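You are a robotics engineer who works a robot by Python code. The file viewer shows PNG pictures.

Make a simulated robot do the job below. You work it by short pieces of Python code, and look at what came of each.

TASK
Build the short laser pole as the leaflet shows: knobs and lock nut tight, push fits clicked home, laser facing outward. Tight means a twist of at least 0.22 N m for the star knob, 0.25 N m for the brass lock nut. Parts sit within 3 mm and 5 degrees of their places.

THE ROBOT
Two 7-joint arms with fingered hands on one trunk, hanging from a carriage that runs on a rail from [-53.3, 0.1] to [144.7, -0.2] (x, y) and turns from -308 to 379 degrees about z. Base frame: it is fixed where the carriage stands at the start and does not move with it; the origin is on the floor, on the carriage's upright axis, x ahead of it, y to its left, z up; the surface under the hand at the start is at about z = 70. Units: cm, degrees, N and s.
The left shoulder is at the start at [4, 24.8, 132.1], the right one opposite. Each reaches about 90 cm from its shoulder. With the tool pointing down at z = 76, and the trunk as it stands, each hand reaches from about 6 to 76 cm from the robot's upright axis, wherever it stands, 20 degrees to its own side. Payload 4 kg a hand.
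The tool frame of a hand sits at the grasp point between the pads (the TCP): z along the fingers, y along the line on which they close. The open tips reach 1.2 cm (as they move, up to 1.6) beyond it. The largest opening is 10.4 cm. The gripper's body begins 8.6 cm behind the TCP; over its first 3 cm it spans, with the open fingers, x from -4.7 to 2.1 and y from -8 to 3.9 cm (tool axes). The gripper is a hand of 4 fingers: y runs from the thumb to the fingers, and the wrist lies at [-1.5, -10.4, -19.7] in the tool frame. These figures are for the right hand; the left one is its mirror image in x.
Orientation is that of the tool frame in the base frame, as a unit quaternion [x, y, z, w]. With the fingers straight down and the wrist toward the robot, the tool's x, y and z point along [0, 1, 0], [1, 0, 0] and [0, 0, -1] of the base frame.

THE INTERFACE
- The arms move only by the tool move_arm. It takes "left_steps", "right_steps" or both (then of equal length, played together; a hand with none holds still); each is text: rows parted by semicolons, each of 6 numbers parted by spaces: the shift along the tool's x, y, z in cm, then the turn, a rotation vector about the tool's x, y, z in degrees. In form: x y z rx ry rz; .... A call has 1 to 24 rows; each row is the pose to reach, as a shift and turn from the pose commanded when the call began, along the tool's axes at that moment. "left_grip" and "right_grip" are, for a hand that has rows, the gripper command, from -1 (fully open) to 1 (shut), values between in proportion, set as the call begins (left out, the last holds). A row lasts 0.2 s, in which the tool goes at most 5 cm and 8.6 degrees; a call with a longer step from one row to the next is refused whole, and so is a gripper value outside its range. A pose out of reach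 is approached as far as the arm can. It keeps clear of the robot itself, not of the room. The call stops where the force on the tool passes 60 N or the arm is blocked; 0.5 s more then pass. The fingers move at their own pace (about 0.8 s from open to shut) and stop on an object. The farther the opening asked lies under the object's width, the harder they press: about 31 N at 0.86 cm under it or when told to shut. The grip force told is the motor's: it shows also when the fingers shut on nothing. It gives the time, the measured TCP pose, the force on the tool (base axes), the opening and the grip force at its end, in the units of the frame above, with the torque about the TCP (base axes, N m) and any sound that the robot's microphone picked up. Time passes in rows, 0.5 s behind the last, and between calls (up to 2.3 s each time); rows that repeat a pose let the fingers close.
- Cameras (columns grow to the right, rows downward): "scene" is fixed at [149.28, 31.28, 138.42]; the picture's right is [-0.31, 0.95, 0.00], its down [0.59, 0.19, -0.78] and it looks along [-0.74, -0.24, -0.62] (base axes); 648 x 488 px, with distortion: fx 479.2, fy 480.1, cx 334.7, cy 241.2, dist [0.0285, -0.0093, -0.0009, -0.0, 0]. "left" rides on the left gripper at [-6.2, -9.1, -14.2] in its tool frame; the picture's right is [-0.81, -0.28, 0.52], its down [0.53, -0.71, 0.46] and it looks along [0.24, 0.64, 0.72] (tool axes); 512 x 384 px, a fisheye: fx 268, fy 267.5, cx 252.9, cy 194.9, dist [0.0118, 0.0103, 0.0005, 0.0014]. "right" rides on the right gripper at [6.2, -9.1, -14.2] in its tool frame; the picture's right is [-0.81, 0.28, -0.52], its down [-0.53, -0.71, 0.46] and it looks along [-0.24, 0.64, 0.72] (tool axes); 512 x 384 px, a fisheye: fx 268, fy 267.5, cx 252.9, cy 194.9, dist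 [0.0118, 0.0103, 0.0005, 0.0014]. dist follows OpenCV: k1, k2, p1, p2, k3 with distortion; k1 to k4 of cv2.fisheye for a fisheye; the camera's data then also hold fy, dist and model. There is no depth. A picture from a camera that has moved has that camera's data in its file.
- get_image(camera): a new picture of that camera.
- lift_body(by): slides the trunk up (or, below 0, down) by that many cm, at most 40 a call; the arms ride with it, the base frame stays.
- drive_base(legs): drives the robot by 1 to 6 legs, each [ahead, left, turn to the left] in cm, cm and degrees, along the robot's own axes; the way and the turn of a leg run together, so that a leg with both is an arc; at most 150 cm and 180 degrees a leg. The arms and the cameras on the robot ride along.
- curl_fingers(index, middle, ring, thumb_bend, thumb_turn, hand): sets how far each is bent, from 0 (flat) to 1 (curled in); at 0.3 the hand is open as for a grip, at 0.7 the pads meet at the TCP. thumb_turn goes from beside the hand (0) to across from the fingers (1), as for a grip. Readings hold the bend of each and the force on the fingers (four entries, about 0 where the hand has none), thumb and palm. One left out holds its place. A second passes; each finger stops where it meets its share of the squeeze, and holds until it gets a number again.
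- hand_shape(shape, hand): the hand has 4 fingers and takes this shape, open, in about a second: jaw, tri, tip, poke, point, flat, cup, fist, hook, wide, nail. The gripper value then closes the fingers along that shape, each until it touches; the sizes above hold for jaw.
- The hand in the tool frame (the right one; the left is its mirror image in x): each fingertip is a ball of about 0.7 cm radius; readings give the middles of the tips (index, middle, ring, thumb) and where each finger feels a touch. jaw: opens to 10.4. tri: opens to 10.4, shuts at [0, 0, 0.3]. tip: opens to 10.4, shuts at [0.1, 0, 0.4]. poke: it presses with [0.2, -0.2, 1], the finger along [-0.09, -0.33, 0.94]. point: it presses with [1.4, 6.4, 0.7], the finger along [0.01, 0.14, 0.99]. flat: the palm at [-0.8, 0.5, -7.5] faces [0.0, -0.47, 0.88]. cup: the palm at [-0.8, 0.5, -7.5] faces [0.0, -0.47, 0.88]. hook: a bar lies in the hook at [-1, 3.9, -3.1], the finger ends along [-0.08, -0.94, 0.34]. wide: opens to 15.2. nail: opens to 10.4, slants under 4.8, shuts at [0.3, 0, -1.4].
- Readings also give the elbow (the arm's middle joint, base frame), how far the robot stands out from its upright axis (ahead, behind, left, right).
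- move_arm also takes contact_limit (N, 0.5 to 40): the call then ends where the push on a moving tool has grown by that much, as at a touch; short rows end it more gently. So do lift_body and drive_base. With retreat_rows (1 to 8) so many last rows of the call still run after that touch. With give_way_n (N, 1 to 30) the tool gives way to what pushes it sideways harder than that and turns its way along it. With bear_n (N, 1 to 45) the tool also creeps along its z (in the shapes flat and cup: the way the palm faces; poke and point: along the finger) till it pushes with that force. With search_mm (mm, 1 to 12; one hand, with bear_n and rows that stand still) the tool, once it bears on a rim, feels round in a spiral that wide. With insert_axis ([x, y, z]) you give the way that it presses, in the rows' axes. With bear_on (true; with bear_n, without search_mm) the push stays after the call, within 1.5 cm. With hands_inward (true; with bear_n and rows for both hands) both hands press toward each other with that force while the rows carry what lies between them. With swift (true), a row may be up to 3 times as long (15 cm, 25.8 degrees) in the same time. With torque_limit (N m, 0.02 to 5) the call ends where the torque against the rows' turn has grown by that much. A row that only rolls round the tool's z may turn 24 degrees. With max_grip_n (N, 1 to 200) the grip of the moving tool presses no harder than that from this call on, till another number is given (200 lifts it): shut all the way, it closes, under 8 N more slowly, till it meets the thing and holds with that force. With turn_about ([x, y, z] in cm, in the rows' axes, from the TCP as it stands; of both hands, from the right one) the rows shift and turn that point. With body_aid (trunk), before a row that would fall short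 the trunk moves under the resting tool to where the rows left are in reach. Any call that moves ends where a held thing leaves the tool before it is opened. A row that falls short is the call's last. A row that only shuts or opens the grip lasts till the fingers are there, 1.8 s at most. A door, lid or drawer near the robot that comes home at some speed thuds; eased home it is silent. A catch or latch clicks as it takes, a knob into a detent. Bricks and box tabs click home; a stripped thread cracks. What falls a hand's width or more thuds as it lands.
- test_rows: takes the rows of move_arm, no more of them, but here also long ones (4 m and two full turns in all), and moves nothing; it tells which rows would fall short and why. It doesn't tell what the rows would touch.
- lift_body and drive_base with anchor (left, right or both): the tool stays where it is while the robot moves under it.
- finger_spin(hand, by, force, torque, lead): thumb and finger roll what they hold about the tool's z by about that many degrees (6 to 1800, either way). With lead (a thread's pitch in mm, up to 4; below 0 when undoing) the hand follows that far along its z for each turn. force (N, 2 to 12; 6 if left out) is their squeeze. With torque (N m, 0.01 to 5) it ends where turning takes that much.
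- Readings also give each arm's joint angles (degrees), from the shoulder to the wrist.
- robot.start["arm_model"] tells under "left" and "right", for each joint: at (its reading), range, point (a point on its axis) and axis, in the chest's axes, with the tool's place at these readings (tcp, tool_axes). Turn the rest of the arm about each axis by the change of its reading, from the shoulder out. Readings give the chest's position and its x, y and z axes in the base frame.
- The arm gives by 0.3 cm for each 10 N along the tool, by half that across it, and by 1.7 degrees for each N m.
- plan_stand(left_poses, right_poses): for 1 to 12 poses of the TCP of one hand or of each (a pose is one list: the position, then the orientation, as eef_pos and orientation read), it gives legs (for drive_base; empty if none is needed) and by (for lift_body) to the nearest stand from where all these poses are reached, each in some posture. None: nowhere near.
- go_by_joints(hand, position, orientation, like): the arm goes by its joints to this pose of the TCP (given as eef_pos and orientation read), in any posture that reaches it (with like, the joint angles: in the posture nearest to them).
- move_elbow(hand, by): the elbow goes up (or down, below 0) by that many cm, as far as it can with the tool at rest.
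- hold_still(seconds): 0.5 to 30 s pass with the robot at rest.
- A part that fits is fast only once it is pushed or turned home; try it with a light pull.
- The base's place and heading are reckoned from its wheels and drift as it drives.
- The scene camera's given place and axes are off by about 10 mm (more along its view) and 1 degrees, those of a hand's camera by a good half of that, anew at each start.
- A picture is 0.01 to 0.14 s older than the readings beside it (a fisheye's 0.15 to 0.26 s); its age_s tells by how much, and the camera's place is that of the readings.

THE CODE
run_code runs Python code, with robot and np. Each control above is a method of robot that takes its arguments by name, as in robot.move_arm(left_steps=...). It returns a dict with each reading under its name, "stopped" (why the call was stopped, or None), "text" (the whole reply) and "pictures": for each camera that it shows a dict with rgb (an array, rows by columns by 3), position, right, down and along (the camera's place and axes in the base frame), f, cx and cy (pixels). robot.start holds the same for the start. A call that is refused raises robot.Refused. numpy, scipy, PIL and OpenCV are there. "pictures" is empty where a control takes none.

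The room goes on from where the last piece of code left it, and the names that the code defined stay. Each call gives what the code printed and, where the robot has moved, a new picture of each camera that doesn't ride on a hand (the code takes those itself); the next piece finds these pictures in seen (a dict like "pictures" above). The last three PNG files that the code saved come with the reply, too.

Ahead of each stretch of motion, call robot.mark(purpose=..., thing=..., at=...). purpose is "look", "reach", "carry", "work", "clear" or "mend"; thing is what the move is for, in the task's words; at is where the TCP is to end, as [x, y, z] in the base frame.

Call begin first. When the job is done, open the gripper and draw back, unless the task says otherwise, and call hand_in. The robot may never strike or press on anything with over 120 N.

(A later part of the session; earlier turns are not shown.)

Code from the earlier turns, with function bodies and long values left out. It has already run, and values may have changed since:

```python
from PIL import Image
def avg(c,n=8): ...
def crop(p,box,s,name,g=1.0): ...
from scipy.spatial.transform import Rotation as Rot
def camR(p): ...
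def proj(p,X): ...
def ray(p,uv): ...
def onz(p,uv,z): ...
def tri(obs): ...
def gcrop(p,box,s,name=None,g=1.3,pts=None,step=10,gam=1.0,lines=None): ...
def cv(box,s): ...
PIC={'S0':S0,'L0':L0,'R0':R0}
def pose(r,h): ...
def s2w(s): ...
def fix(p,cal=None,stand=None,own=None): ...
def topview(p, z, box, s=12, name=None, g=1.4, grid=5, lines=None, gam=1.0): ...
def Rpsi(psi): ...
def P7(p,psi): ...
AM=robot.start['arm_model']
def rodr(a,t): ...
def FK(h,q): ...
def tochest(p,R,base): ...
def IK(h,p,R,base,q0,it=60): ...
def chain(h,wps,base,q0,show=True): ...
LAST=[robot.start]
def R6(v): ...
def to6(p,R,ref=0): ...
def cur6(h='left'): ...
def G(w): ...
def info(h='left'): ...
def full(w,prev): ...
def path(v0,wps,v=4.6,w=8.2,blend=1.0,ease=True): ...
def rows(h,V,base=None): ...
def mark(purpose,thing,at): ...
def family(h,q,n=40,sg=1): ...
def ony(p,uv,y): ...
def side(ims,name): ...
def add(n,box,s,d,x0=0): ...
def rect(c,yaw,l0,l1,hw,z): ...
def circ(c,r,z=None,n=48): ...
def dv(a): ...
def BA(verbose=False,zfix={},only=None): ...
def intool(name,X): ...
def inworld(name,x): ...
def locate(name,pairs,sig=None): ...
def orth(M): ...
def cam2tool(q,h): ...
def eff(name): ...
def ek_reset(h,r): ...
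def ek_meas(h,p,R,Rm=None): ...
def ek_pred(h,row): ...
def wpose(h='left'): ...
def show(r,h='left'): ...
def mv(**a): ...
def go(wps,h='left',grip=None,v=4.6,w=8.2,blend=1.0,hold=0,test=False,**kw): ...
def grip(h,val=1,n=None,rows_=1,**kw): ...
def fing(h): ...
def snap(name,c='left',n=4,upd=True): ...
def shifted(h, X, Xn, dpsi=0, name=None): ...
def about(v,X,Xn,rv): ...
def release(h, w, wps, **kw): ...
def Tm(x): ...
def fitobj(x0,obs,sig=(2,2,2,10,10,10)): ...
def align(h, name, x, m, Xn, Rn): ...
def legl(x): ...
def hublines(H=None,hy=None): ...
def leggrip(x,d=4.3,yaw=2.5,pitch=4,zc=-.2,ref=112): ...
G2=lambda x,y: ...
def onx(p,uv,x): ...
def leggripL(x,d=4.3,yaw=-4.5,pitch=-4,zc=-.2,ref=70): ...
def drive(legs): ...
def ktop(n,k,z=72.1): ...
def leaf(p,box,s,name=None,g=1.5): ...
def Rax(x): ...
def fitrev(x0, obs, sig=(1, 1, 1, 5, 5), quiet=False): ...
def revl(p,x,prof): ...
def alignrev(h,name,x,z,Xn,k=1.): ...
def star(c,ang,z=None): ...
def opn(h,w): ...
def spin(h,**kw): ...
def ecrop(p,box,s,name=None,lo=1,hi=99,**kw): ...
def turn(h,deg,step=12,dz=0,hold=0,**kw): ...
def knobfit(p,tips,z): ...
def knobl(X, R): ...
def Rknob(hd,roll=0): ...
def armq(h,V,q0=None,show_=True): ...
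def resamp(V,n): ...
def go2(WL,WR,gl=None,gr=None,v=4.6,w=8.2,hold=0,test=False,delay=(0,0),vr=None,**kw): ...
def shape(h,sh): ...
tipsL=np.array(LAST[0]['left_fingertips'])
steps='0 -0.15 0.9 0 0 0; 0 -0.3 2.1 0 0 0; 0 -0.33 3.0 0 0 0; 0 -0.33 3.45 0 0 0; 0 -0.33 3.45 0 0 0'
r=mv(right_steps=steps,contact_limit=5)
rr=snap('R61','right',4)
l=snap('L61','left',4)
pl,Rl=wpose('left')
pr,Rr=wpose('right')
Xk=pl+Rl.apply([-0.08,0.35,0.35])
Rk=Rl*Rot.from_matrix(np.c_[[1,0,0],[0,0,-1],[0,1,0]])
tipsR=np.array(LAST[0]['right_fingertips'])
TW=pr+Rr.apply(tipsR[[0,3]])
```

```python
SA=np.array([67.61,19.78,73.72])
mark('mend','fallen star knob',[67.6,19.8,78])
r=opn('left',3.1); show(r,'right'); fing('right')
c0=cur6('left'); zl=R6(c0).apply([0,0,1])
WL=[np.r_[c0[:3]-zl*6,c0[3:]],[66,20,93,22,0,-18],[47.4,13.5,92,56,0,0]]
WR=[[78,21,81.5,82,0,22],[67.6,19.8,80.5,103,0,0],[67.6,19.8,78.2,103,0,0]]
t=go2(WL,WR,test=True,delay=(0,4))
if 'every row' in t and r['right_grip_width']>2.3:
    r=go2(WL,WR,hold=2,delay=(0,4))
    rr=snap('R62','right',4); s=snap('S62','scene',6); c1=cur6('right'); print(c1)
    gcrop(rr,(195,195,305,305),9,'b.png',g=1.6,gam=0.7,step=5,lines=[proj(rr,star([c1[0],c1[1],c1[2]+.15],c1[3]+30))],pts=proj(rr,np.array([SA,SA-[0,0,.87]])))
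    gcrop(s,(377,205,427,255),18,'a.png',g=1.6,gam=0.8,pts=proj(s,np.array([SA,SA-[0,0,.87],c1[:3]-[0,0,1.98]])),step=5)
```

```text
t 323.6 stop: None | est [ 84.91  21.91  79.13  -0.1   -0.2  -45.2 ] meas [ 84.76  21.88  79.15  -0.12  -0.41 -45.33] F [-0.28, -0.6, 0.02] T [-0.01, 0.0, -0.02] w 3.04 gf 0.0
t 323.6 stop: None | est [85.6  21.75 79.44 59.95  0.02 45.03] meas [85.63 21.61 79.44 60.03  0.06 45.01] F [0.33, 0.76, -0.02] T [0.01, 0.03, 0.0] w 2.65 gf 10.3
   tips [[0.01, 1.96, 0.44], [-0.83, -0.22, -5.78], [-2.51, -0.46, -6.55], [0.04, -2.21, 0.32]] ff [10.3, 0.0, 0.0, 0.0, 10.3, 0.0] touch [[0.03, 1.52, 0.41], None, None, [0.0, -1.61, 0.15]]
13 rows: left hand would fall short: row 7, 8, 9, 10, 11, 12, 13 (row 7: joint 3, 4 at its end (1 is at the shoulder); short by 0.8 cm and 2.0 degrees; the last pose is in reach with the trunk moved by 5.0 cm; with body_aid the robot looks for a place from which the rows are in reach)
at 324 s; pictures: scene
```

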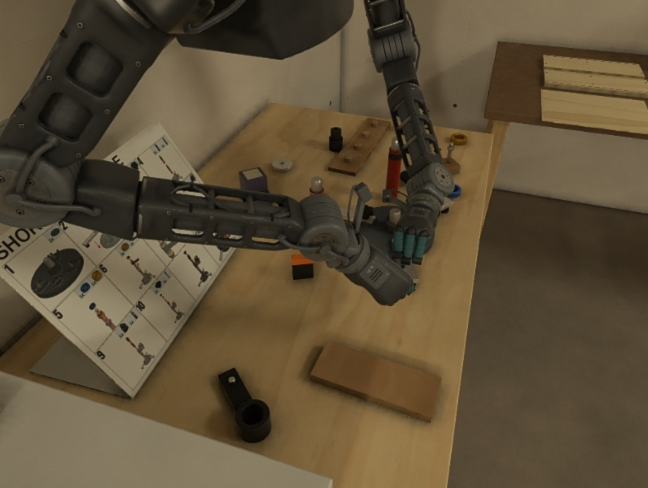

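```python
WL=[np.r_[c0[:3]-zl*6,c0[3:]],[66,26,84.5,5,0,-20],[48,24,80,20,0,0]]
t=go2(WL,WR,test=True,delay=(0,4))
if 'every row' in t:
    r=go2(WL,WR,hold=2,delay=(0,4))
    rr=snap('R62','right',4); s=snap('S62','scene',6); c1=cur6('right'); print(c1)
    gcrop(rr,(195,195,305,305),9,'b.png',g=1.6,gam=0.7,step=5,lines=[proj(rr,star([c1[0],c1[1],c1[2]+.15],c1[3]+30))],pts=proj(rr,np.array([SA,SA-[0,0,.87]])))
    gcrop(s,(377,205,427,255),18,'a.png',g=1.6,gam=0.8,pts=proj(s,np.array([SA,SA-[0,0,.87],c1[:3]-[0,0,1.98]])),step=5)
```

```text
13 rows: every row is in reach
t 326.8 stop: None | est [48.02 24.07 80.02 19.94 -0.02  0.02] meas [48.06 24.19 80.05 19.94 -0.09  0.07] F [-0.34, -0.15, -0.28] T [0.01, 0.0, -0.02] w 3.02 gf 0.0
t 326.8 stop: None | est [ 67.63  19.73  78.15 103.08  -0.02  -0.03] meas [ 67.71  19.6   78.05 103.12  -0.13   0.1 ] F [-0.39, -0.02, -0.54] T [0.02, 0.0, 0.01] w 2.63 gf 9.6
[ 67.67  19.71  78.12 103.1   -0.03  -0.04]
at 327 s; pictures: scene, b.png, a.png
```

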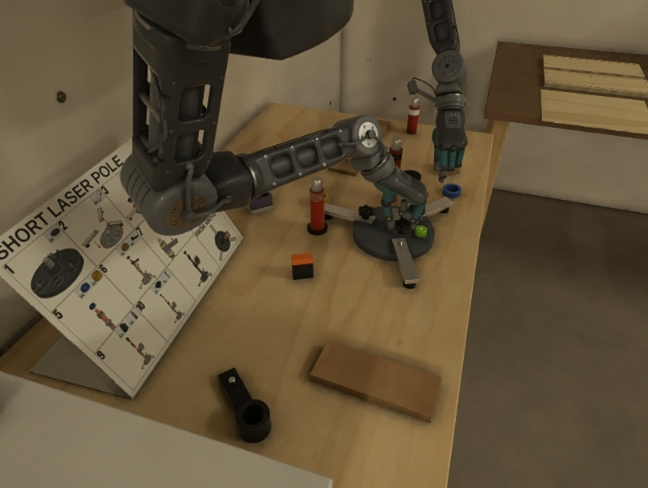

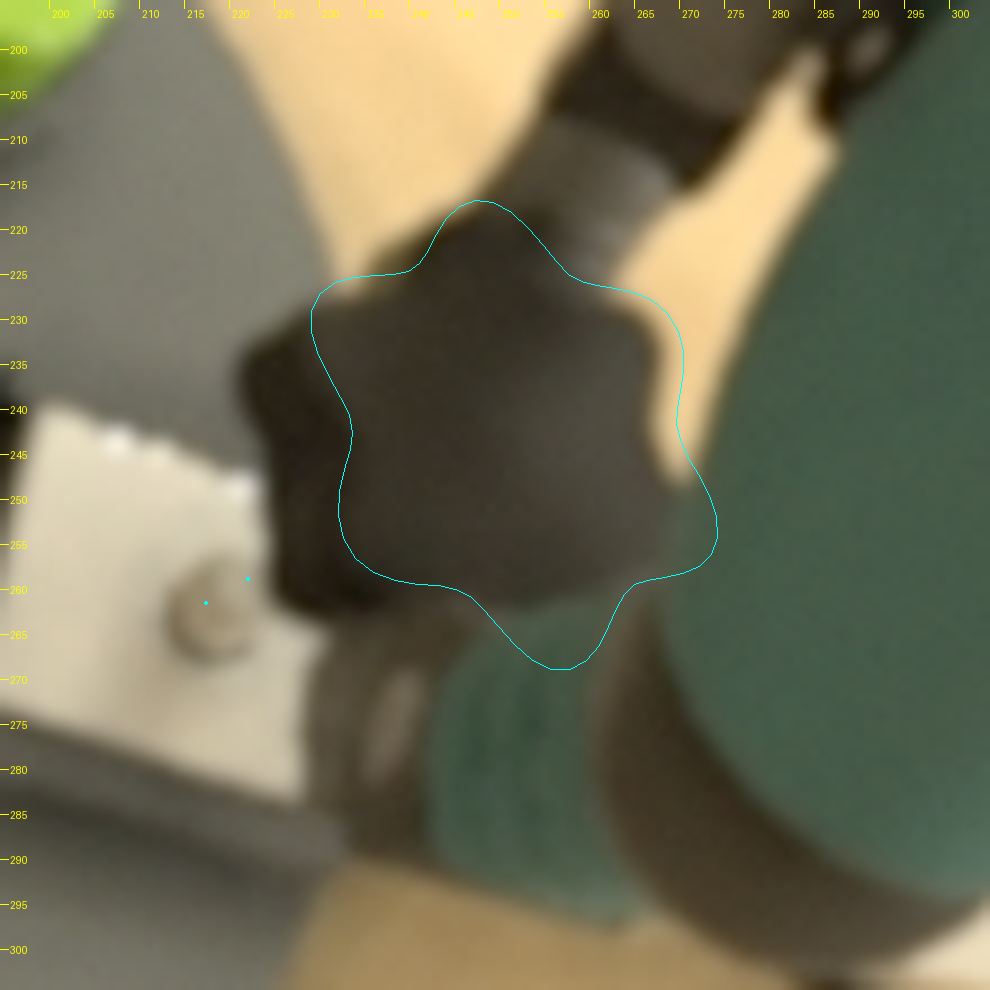

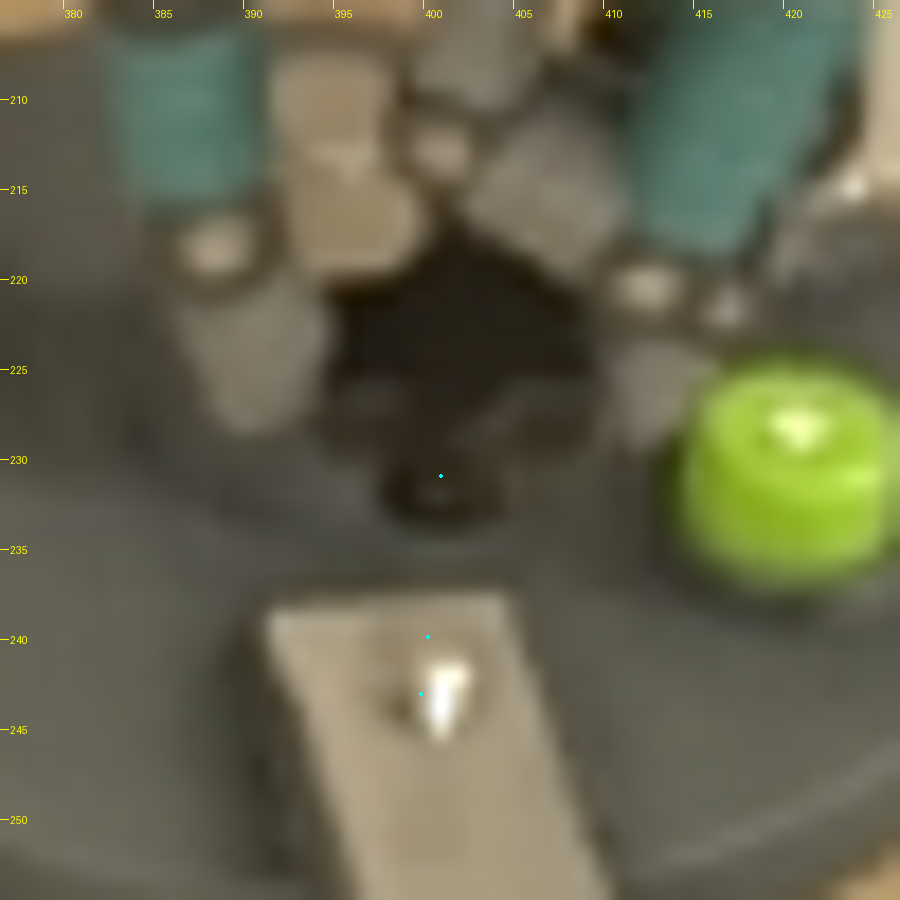

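```python
Xs=onz(rr,np.array([(218,262.8)]),72.85); print(Xs)
tgt=(Xs[:2]*0.65+SA[:2]*0.35); print(tgt)
mark('carry','star knob',[tgt[0],tgt[1],75.3])
tg=np.r_[tgt,76.35,103,0,0]
r=go([tg],'right',v=1.0)
V=[np.r_[tg[:2],z,tg[3:]] for z in np.arange(76.2,75.1,-0.13)]
r=mv(right_steps=rows('right',V),contact_limit=6); show(r,'right'); fing('right')
s=snap('S63','scene',6); c2=cur6('right')
gcrop(s,(377,205,427,255),18,'a.png',g=1.6,gam=0.8,pts=proj(s,np.array([SA,SA-[0,0,.87],c2[:3]-[0,0,2.28]])),step=5)
```

```text
[67.71 19.73 72.85]
[67.67 19.75]
t 327.7 stop: None | est [ 67.68  19.72  76.35 103.03  -0.02   0.02] meas [ 67.68  19.63  76.32 103.12  -0.14   0.21] F [-0.2, -0.3, -0.1] T [0.0, 0.01, 0.01] w 2.54 gf 10.1
t 329.7 stop: None | est [ 67.7   19.75  75.2  103.01  -0.02   0.04] meas [ 67.8   19.75  75.34 103.12  -0.14   0.21] F [1.9, -1.5, 4.5] T [-0.09, -0.03, -0.02] w 2.57 gf 10.0
   tips [[0.05, 2.08, 0.43], [-0.79, -0.2, -5.91], [-2.5, -0.42, -6.52], [0.02, -2.04, 0.35]] ff [9.6, 0.0, 0.1, 0.0, 10.9, 0.1] touch [[0.01, 1.58, 0.31], None, None, [0.01, -1.58, 0.35]]
at 330 s; pictures: scene, a.png
```

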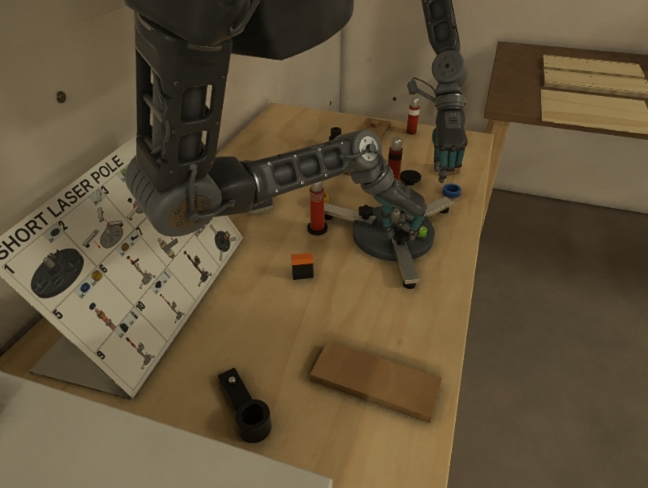

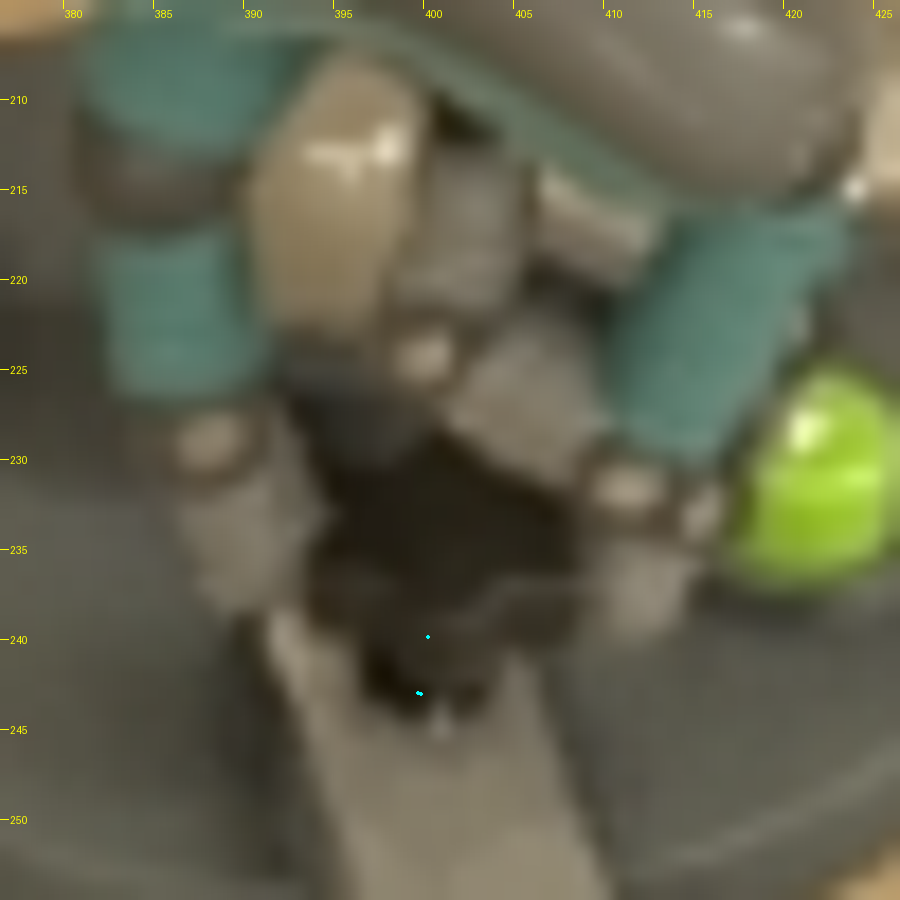

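```python
mark('work','star knob',[67.7,19.75,74.9])
r=spin('right',by=1200,lead=1.25,torque=0.1,force=7)
print(r['text'].split('\n')[-3:])
s=snap('S64','scene',6); rr=snap('R64','right',3); c2=cur6('right'); print(c2)
gcrop(s,(377,205,427,255),18,'a.png',g=1.6,gam=0.8,pts=proj(s,np.array([SA,SA-[0,0,.87]])),step=5)
gcrop(rr,(195,195,305,305),9,'b.png',g=1.6,gam=0.7,step=5)
```

```text
t 373.5 stop: the twist at the wrist rose to the torque asked for | est [ 67.61  19.74  74.9  102.89   0.11   0.01] meas [ 67.61  19.74  74.9  102.89   0.11   0.01] F [0.9, 0.1, 0.1] T [0.0, -0.01, -0.01] w 3.56 gf 0.1
    {'fingers rolled': 872.0, 'strokes': 22}
   tips [[-0.07, 2.53, 0.37], [-0.74, -0.3, -5.18], [-2.48, -0.54, -6.02], [0.0, -2.63, 0.24]] ff [0.1, 0.1, 0.0, 0.1, 0.0, 0.0] touch None
['fingers rolled: 872.0', 'strokes: 22', 'stopped: the twist at the wrist rose to the torque asked for']
[ 67.6   19.73  74.9  102.85   0.08  -0.  ]
at 373 s; pictures: scene, a.png, b.png
```

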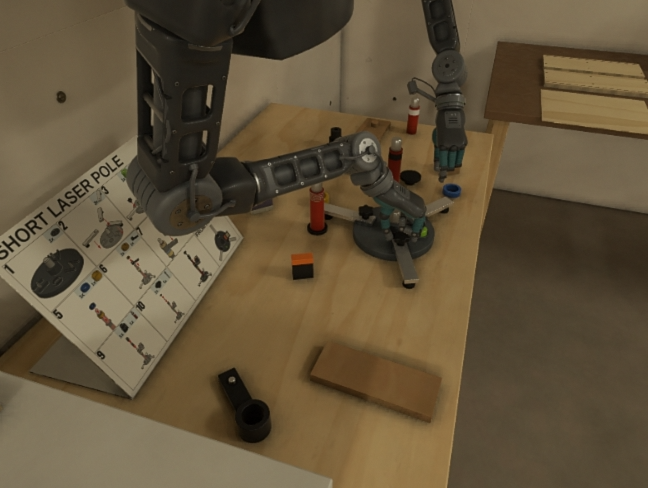

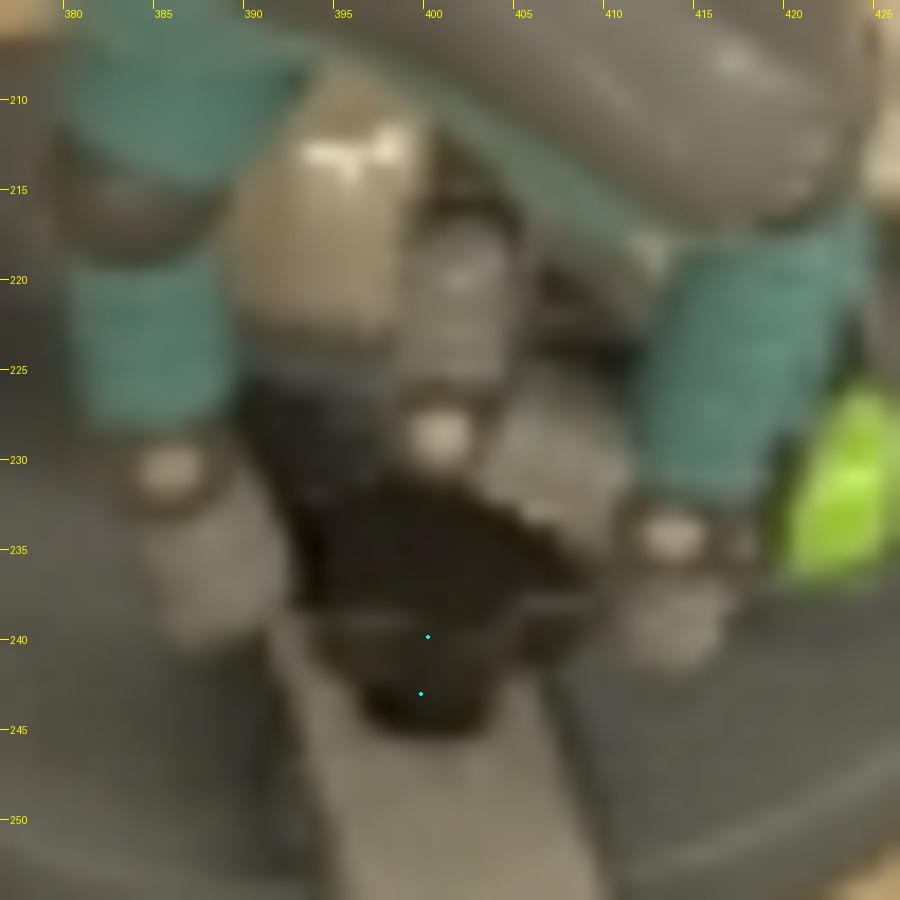

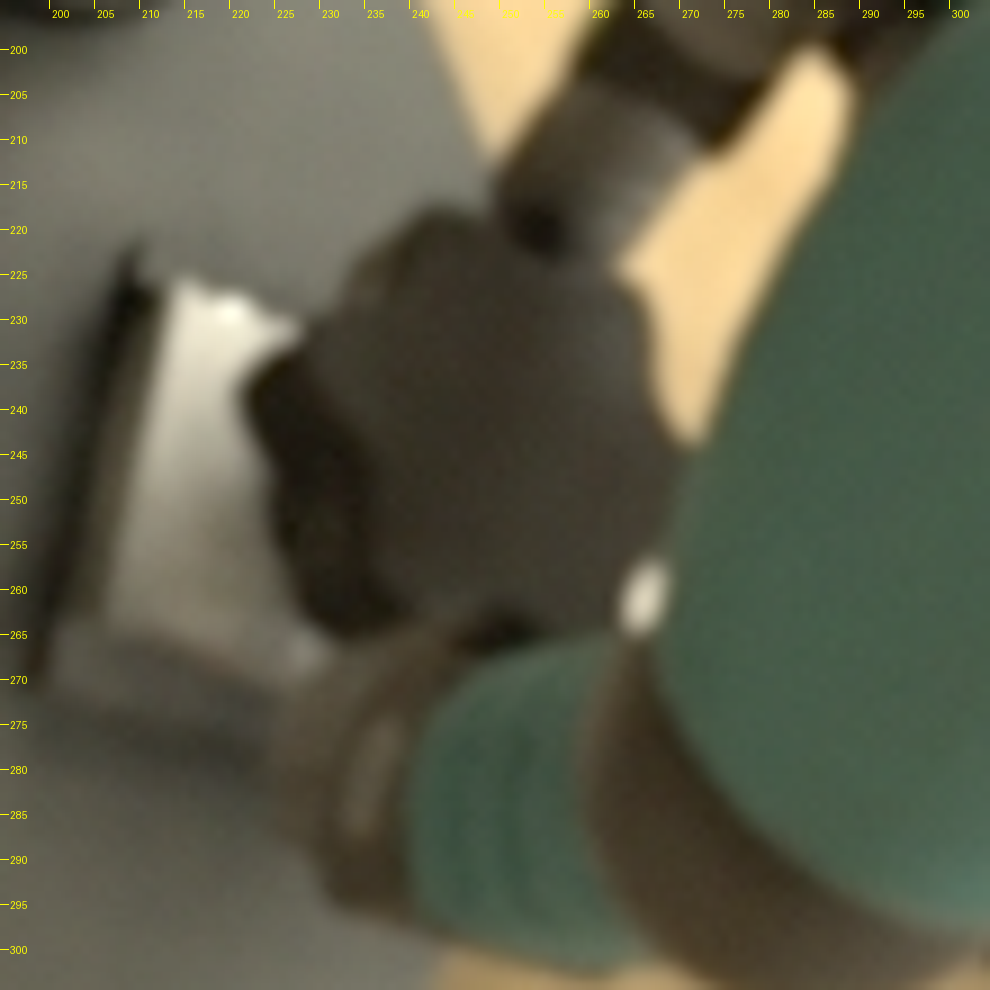

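```python
grip('right',1,14)
r=turn('right',44,step=4,torque_limit=0.3); fing('right')
rr=snap('R65','right',3,upd=False)
gcrop(rr,(195,195,305,305),9,'b.png',g=1.6,gam=0.7,step=5)
```

```text
t 374.6 stop: None | est [ 67.61  19.76  74.89 102.91   0.13   0.01] meas [ 67.63  19.79  74.86 103.     0.23   0.03] F [0.31, 0.23, 0.16] T [0.01, -0.02, 0.02] w 2.66 gf 13.9
   tips [[0.0, 1.89, 0.42], [-0.75, -0.28, -5.19], [-2.48, -0.73, -5.97], [-0.11, -2.23, 0.26]] ff [13.8, 0.0, 0.0, 0.0, 13.2, 0.0] touch [[-0.13, 1.52, 0.47], None, None, [0.08, -1.65, 0.32]]
t 377.1 stop: stopped in row 6 (right hand): the torque grew by the amount asked; the commanded pose is now the measured one | est [67.61 19.75 74.89 82.35  0.36  0.21] meas [67.61 19.75 74.89 82.35  0.36  0.21] F [1.1, 1.2, -0.3] T [0.03, 0.0, 0.33] w 2.54 gf 14.0
    {'stopped in row 6 (right hand)': 'the torque grew by the amount asked; the commanded pose is now the measured one'}
   tips [[0.12, 2.0, 0.37], [-0.84, -0.24, -5.84], [-2.46, -0.42, -6.52], [-0.32, -2.12, 0.3]] ff [17.4, 0.1, 0.1, 0.0, 15.7, 0.1] touch [[0.05, 1.55, 0.37], None, None, [-0.15, -1.68, 0.33]]
at 377 s; pictures: scene, b.png
```

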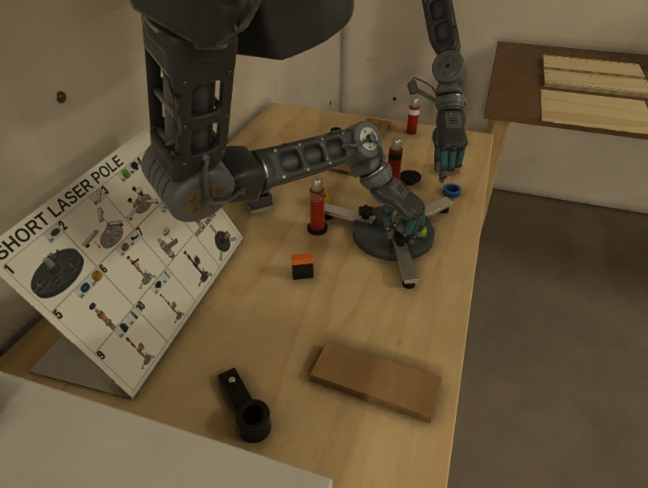

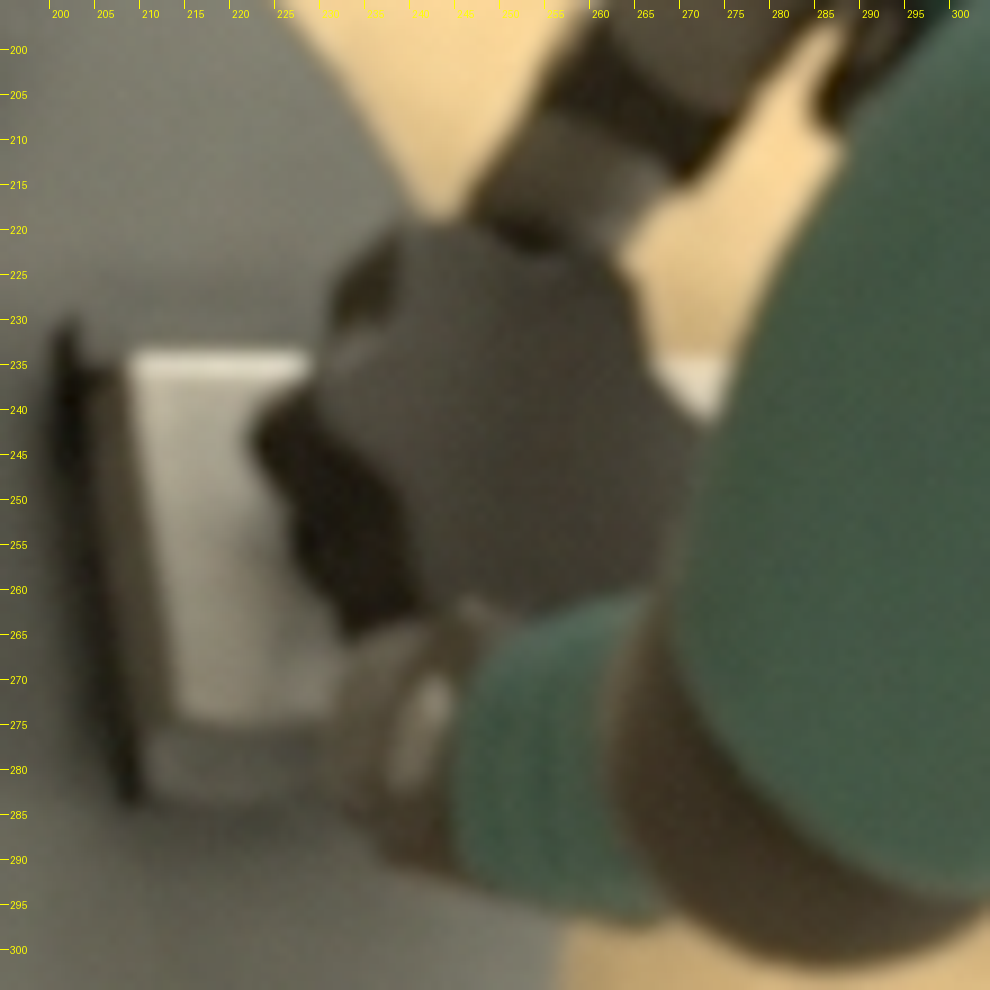

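```python
l=fix(PIC['L51'])
gcrop(l,(160,0,390,230),4.3,'a.png',g=1.5,step=0)
ks=['L0','R0','L1','L2','R2','R3']
W_=Image.new('RGB',(1536,768))
for i,k in enumerate(ks): W_.paste(gcrop(fix(PIC[k]),(0,0,512,384),1,None,g=1.3,step=0),((i%3)*512,(i//3)*384))
W_.save('b.png')
gcrop(fix(PIC['S0']),(0,120,260,400),4,'c.png',g=1.3,step=0)
```

```text
at 377 s; pictures: a.png, b.png, c.png
```

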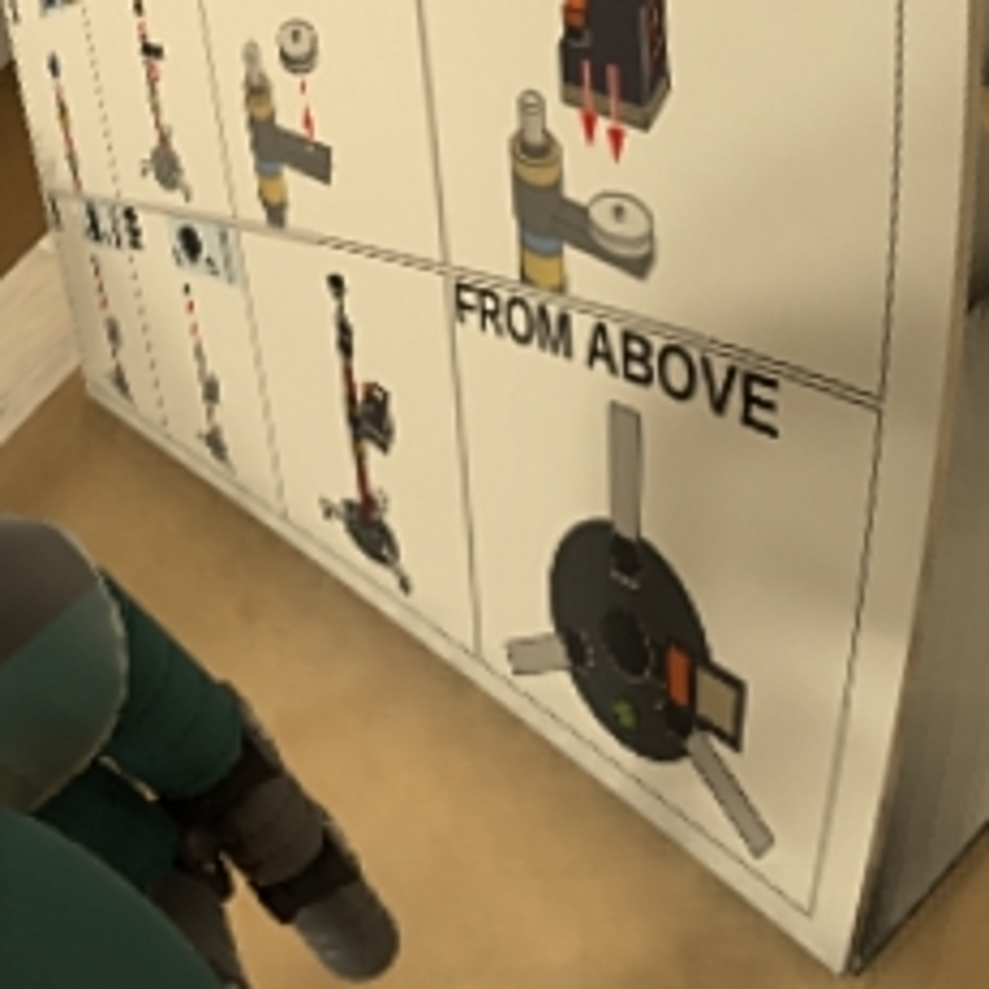

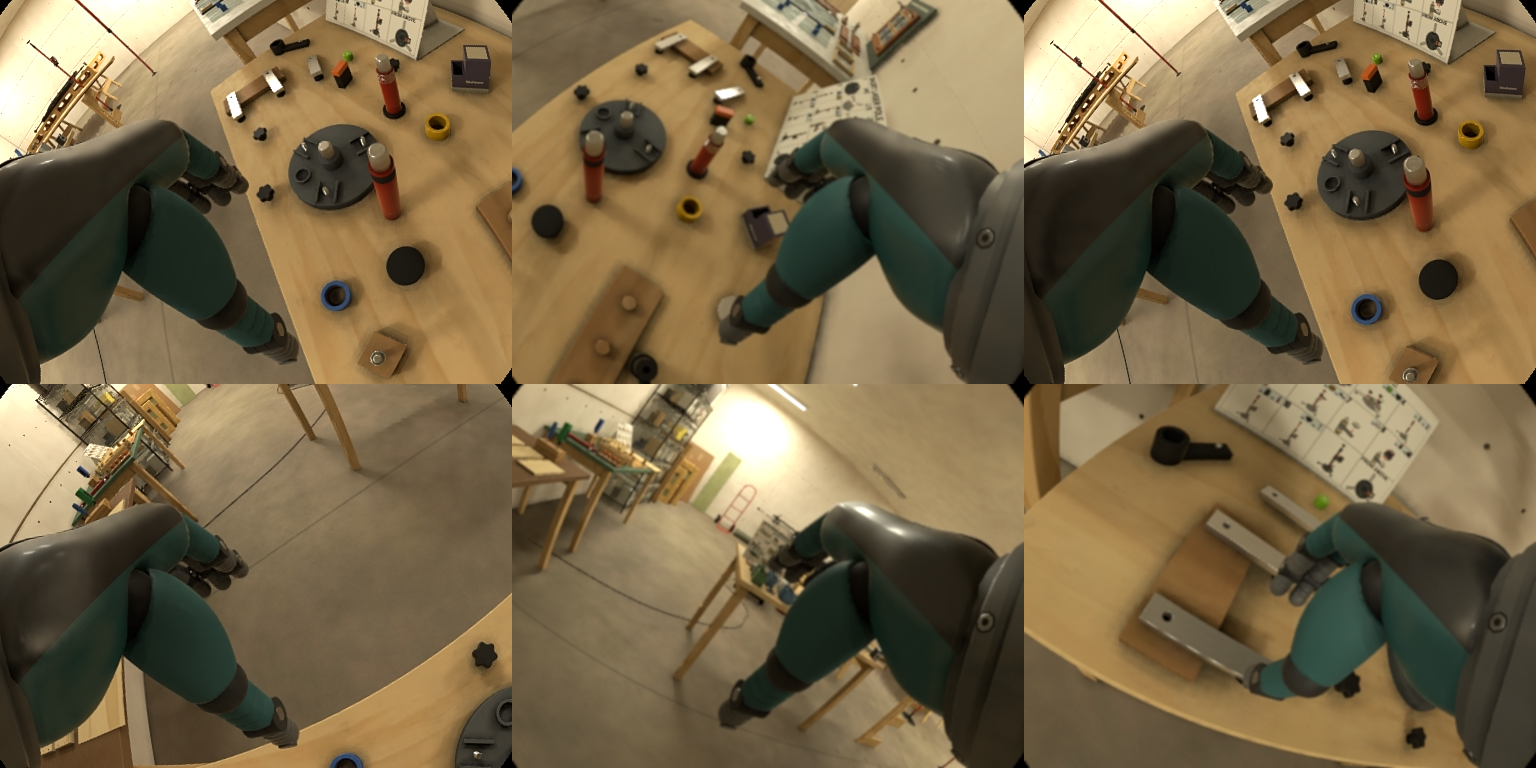

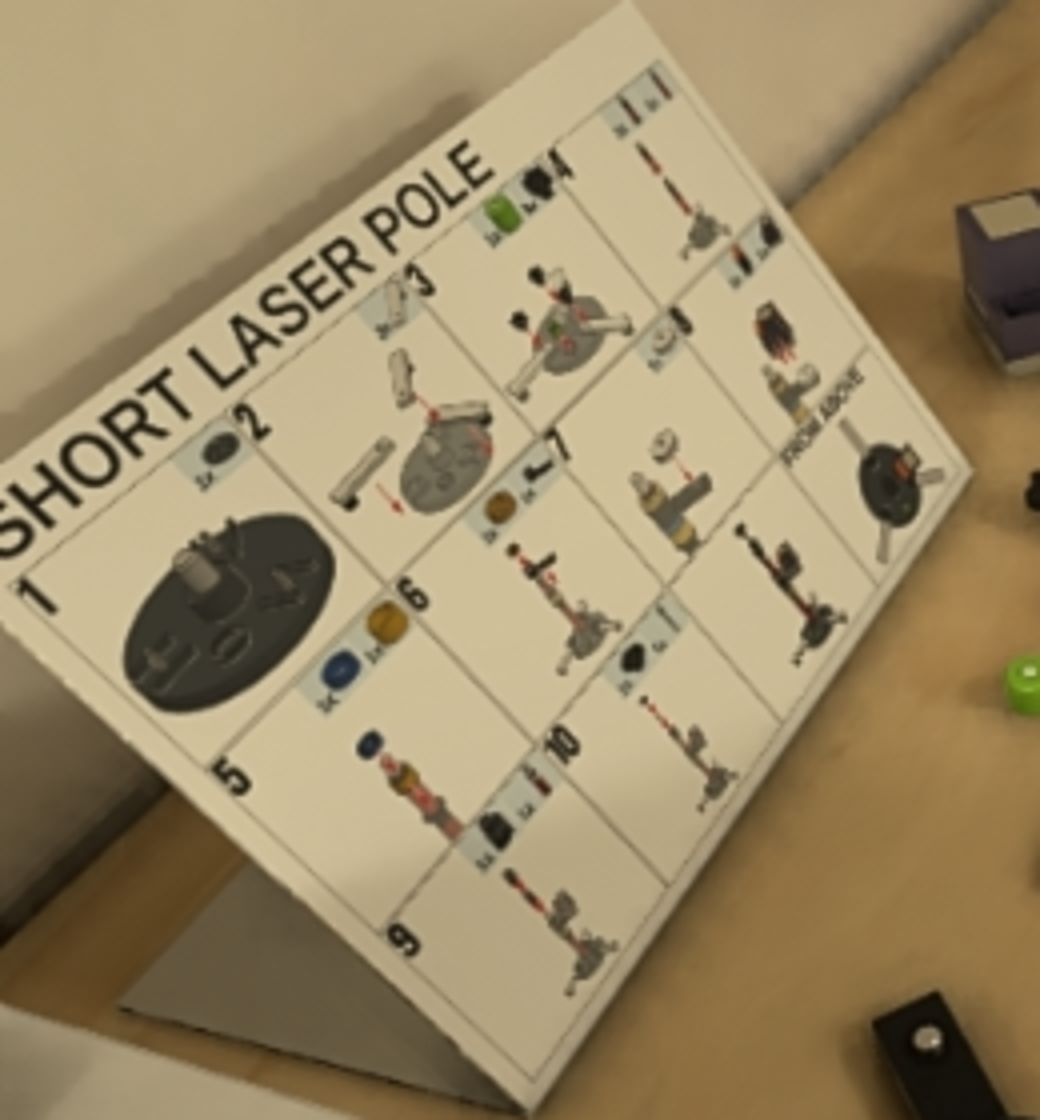

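```python
m=AM['left']; Pp=np.array(m['P']); print(Pp.round(1), np.linalg.norm(Pp[3]-Pp[1]),np.linalg.norm(Pp[5]-Pp[3]))
def reach(h,v,base,q0=None):
    best=None
    seeds=[q0] if q0 is not None else [LAST[0][h+'_joint angles'],[0,60,-60,110,60,-40,0],[20,50,-80,100,0,-60,0],[-20,60,-30,120,0,-20,60]]
    for q in seeds:
        qq,err,el=IK(h,np.array(v[:3],float),R6(np.array(v,float)),base,q,80)
        mg=np.minimum(qq-AM[h]['lo'],AM[h]['hi']-qq).min()
        sc=err*10-min(mg,15)
        if best is None or sc<best[0]: best=(sc,qq,err,el,mg)
    return best[1:]
T_={'tube1 pick':[47.4,13.5,82,56,0,0],'tube1 hov':[61.4,17,90.5,56,0,0],'tube2 pick':[64.8,0,79,56,0,0],'tube2 hov':[61.4,17,101.5,56,0,0],
 'yellow':[55.1,-2.8,71.5,0,0,0],'ring hov':[61.4,17,104.5,56,0,0],'blue':[39.5,27.5,71,90,0,0],'nut':[11,26,71.2,150,0,0],'toptube':[9,11,77,170,0,0],'cap':[27,-7.5,75,170,0,0],'disc':[41.6,-18.4,71,0,0,0],'laser':[58.9,-18.2,76,0,0,0],'cap hov':[61.4,17,116,56,0,0],'pad hov':[61.4,17,124,56,0,0]}
for dz in(12,18,24,30):
    print('dz',dz)
    for k,v in T_.items():
        q,err,el,mg=reach('left',v,[77.35,88.5,132.2+dz]); print('  %-11s err %.1f mg %.0f'%(k,err,mg),q.round(0),el.round(0))
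```

```text
[[  4.   17.6   0. ]
 [  4.   24.8   0. ]
 [  2.5  33.1  -4.8]
 [  1.8  52.3 -17.4]
 [ 11.3  45.4 -17.8]
 [ 27.2  27.9 -14.5]
 [ 30.5  27.9 -18.9]] 32.587927212389566 35.28742693935051
dz 12
  tube1 pick  err 0.0 mg 35 [-22.  72. -64. 109. -68. -26. 111.] [ 23.   2. 132.]
  tube1 hov   err 0.0 mg 14 [-38.  56. -41. 130. -23. -37.  49.] [ 27.  -5. 127.]
  tube2 pick  err 0.0 mg 42 [-22.  47. -81. 102. 113.  47. -86.] [ 31.  -4. 121.]
  tube2 hov   err 10.0 mg 1 [ -1.  79. -78. 143. -24. -54.  68.] [ 21.   6. 135.]
  yellow      err 0.0 mg 43 [-23.  51. -67.  85. -41.   7.  27.] [ 29.  -2. 123.]
  ring hov    err 19.1 mg 1 [  8.  86. -85. 143. -23. -54.  70.] [ 21.   7. 139.]
  blue        err 0.0 mg 38 [-28.  31. -13.  77.  -4.  -9.  38.] [ 36.  -5. 118.]
  nut         err 0.0 mg 44 [-14.  35.   0.  46.  -5. -18.  79.] [ 34.   2. 118.]
  toptube     err 0.0 mg 25 [-41.  27.  24.  72.  -2. -32.  83.] [ 36. -11. 121.]
  cap         err 0.0 mg 12 [-54.  -9.  35.  85. -33. -14.  89.] [ 55. -20. 123.]
  disc        err 0.0 mg 33 [  -9.   50. -114.   60. -124.  -41.  129.] [ 30.   0. 122.]
  laser       err 0.0 mg 44 [-22.  50. -92.  87.  86.  21. -98.] [ 30.  -4. 123.]
  cap hov     err 50.6 mg 1 [ 33. 146. -97. 143.   6. -10.  50.] [ 32.  -9. 165.]
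  pad hov     err 43.5 mg 1 [ 69. 146. -66. 143. -56.  30. 158.] [ 32. -18. 154.]
dz 18
  tube1 pick  err 0.0 mg 19 [-47.  44. -21.  96.  -5.   0.  22.] [ 31. -10. 132.]
  tube1 hov   err 0.0 mg 26 [-29.  52. -49. 118. -29. -32.  56.] [ 28.  -3. 130.]
  tube2 pick  err 0.0 mg 43 [-23.  39. -77.  87. 106.  41. -78.] [ 34.  -5. 125.]
  tube2 hov   err 0.0 mg 5 [-23.  68. -57. 139. -26. -46.  62.] [ 23.   1. 136.]
  yellow      err 0.0 mg 51 [ -2.  42. -96.  67.  37.  15. -35.] [ 33.   4. 124.]
  ring hov    err 2.4 mg 1 [ -8.  74. -71. 143. -26. -51.  67.] [ 22.   5. 138.]
  blue        err 0.0 mg 47 [-18.  24. -15.  56.   5.   1.  25.] [ 40.  -1. 121.]
  nut         err 1.9 mg 8 [  7.  29.  -0.  10. -88.  -4. 150.] [ 37.  12. 122.]
  toptube     err 0.0 mg 38 [-28.  24.  24.  53. -10. -22.  82.] [ 38.  -6. 123.]
  cap         err 0.0 mg 17 [-35.  46. -57.  67. 147.  53.   1.] [ 31.  -7. 129.]
  disc        err 0.0 mg 29 [-36.  24. -18.  31. -55.  49.  -8.] [ 40. -11. 124.]
  laser       err 0.0 mg 48 [ -16.   40.  -99.   71. -106.  -24.  101.] [ 34.  -3. 125.]
  cap hov     err 56.1 mg 1 [  25.  146. -103.  143.  -30.  -17.   76.] [ 32.  -6. 173.]
  pad hov     err 48.8 mg 1 [ 28. 146. -82. 143. -27.  -9.  98.] [ 32.  -6. 173.]
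dz 24
  tube1 pick  err 0.0 mg 28 [-38.  35. -23.  80. -30.   7.  42.] [ 34.  -9. 133.]
  tube1 hov   err 0.0 mg 39 [-15.  50. -64. 105. -40. -31.  73.] [ 29.   1. 134.]
  tube2 pick  err 0.0 mg 18 [-48.  -1.  -8.  70. -45.  16.  18.] [ 53. -18. 132.]
  tube2 hov   err 0.0 mg 16 [-25.  60. -54. 128. -28. -40.  60.] [ 25.  -1. 139.]
  yellow      err 0.0 mg 37 [  -2.   27. -100.   39.   26.   27.  -19.] [ 41.   3. 126.]
  ring hov    err 0.0 mg 10 [-31.  62. -49. 134. -25. -41.  57.] [ 25.  -2. 140.]
  blue        err 0.4 mg 12 [  5.  18. -45.  14.  30.  23.  19.] [ 45.  10. 125.]
  nut         err 7.8 mg 15 [  3.  24.  25.  17. -95.  -4. 134.] [ 39.   9. 127.]
  toptube     err 0.6 mg 8 [  3.  24.  95.  10. -65.   4.  51.] [ 37.   6. 128.]
  cap         err 0.0 mg 33 [-31.  30. -43.  42. 131.  39.   2.] [ 38.  -8. 130.]
  disc        err 5.0 mg 18 [ -13.   26. -112.   20.   43.   48.  -28.] [ 41.  -3. 127.]
  laser       err 0.0 mg 28 [-38.  20. -40.  48. -40.  25.  -7.] [ 43. -13. 130.]
  cap hov     err 17.4 mg 1 [  7.  84. -84. 143. -23. -55.  70.] [ 21.   7. 150.]
  pad hov     err 54.1 mg 1 [  28.  146. -102.  143.  -22.  -14.   69.] [ 32.  -7. 178.]
dz 30
  tube1 pick  err 0.0 mg 35 [-31.  20. -10.  60. -55.  21.  49.] [ 42.  -8. 134.]
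  tube1 hov   err 0.0 mg 38 [-28.  33. -42.  90. -36. -15.  52.] [ 36.  -6. 136.]
  tube2 pick  err 0.0 mg 41 [-16.  18. -78.  45.  80.  36. -45.] [ 45.  -3. 131.]
  tube2 hov   err 0.0 mg 28 [-13.  57. -67. 116. -35. -37.  71.] [ 27.   2. 142.]
  yellow      err 5.6 mg 23 [-17.  11. -32.  25. -60.  34.   7.] [ 48.  -2. 131.]
  ring hov    err 0.0 mg 22 [-27.  56. -52. 122. -29. -35.  58.] [ 27.  -2. 143.]
  blue        err 13.1 mg 18 [ 15.  22. -88.  20.  83.  25.   5.] [ 44.  13. 132.]
  nut         err 14.5 mg 14 [  2.  24.  21.  16.  85.   7. -43.] [ 38.   9. 133.]
  toptube     err 7.2 mg 10 [ -5.  26.  26.  12.  90.   8. -31.] [ 37.   5. 134.]
  cap         err 7.1 mg 18 [ -5.   5. 116.  20. -74.  25.  46.] [ 47.   1. 130.]
  disc        err 11.5 mg 3 [ -13.   15. -125.    5.   51.   50.  -21.] [ 46.  -4. 131.]
  laser       err 2.9 mg 20 [-15.  14. -97.  22.  35.  34. -34.] [ 48.  -4. 131.]
  cap hov     err 1.2 mg 1 [ -9.  73. -71. 143. -26. -51.  67.] [ 22.   5. 150.]
  pad hov     err 24.9 mg 1 [-23.  92. -53. 143. -22. -54.  71.] [ 20.   7. 160.]
at 377 s; pictures: none, as the robot has not moved
```

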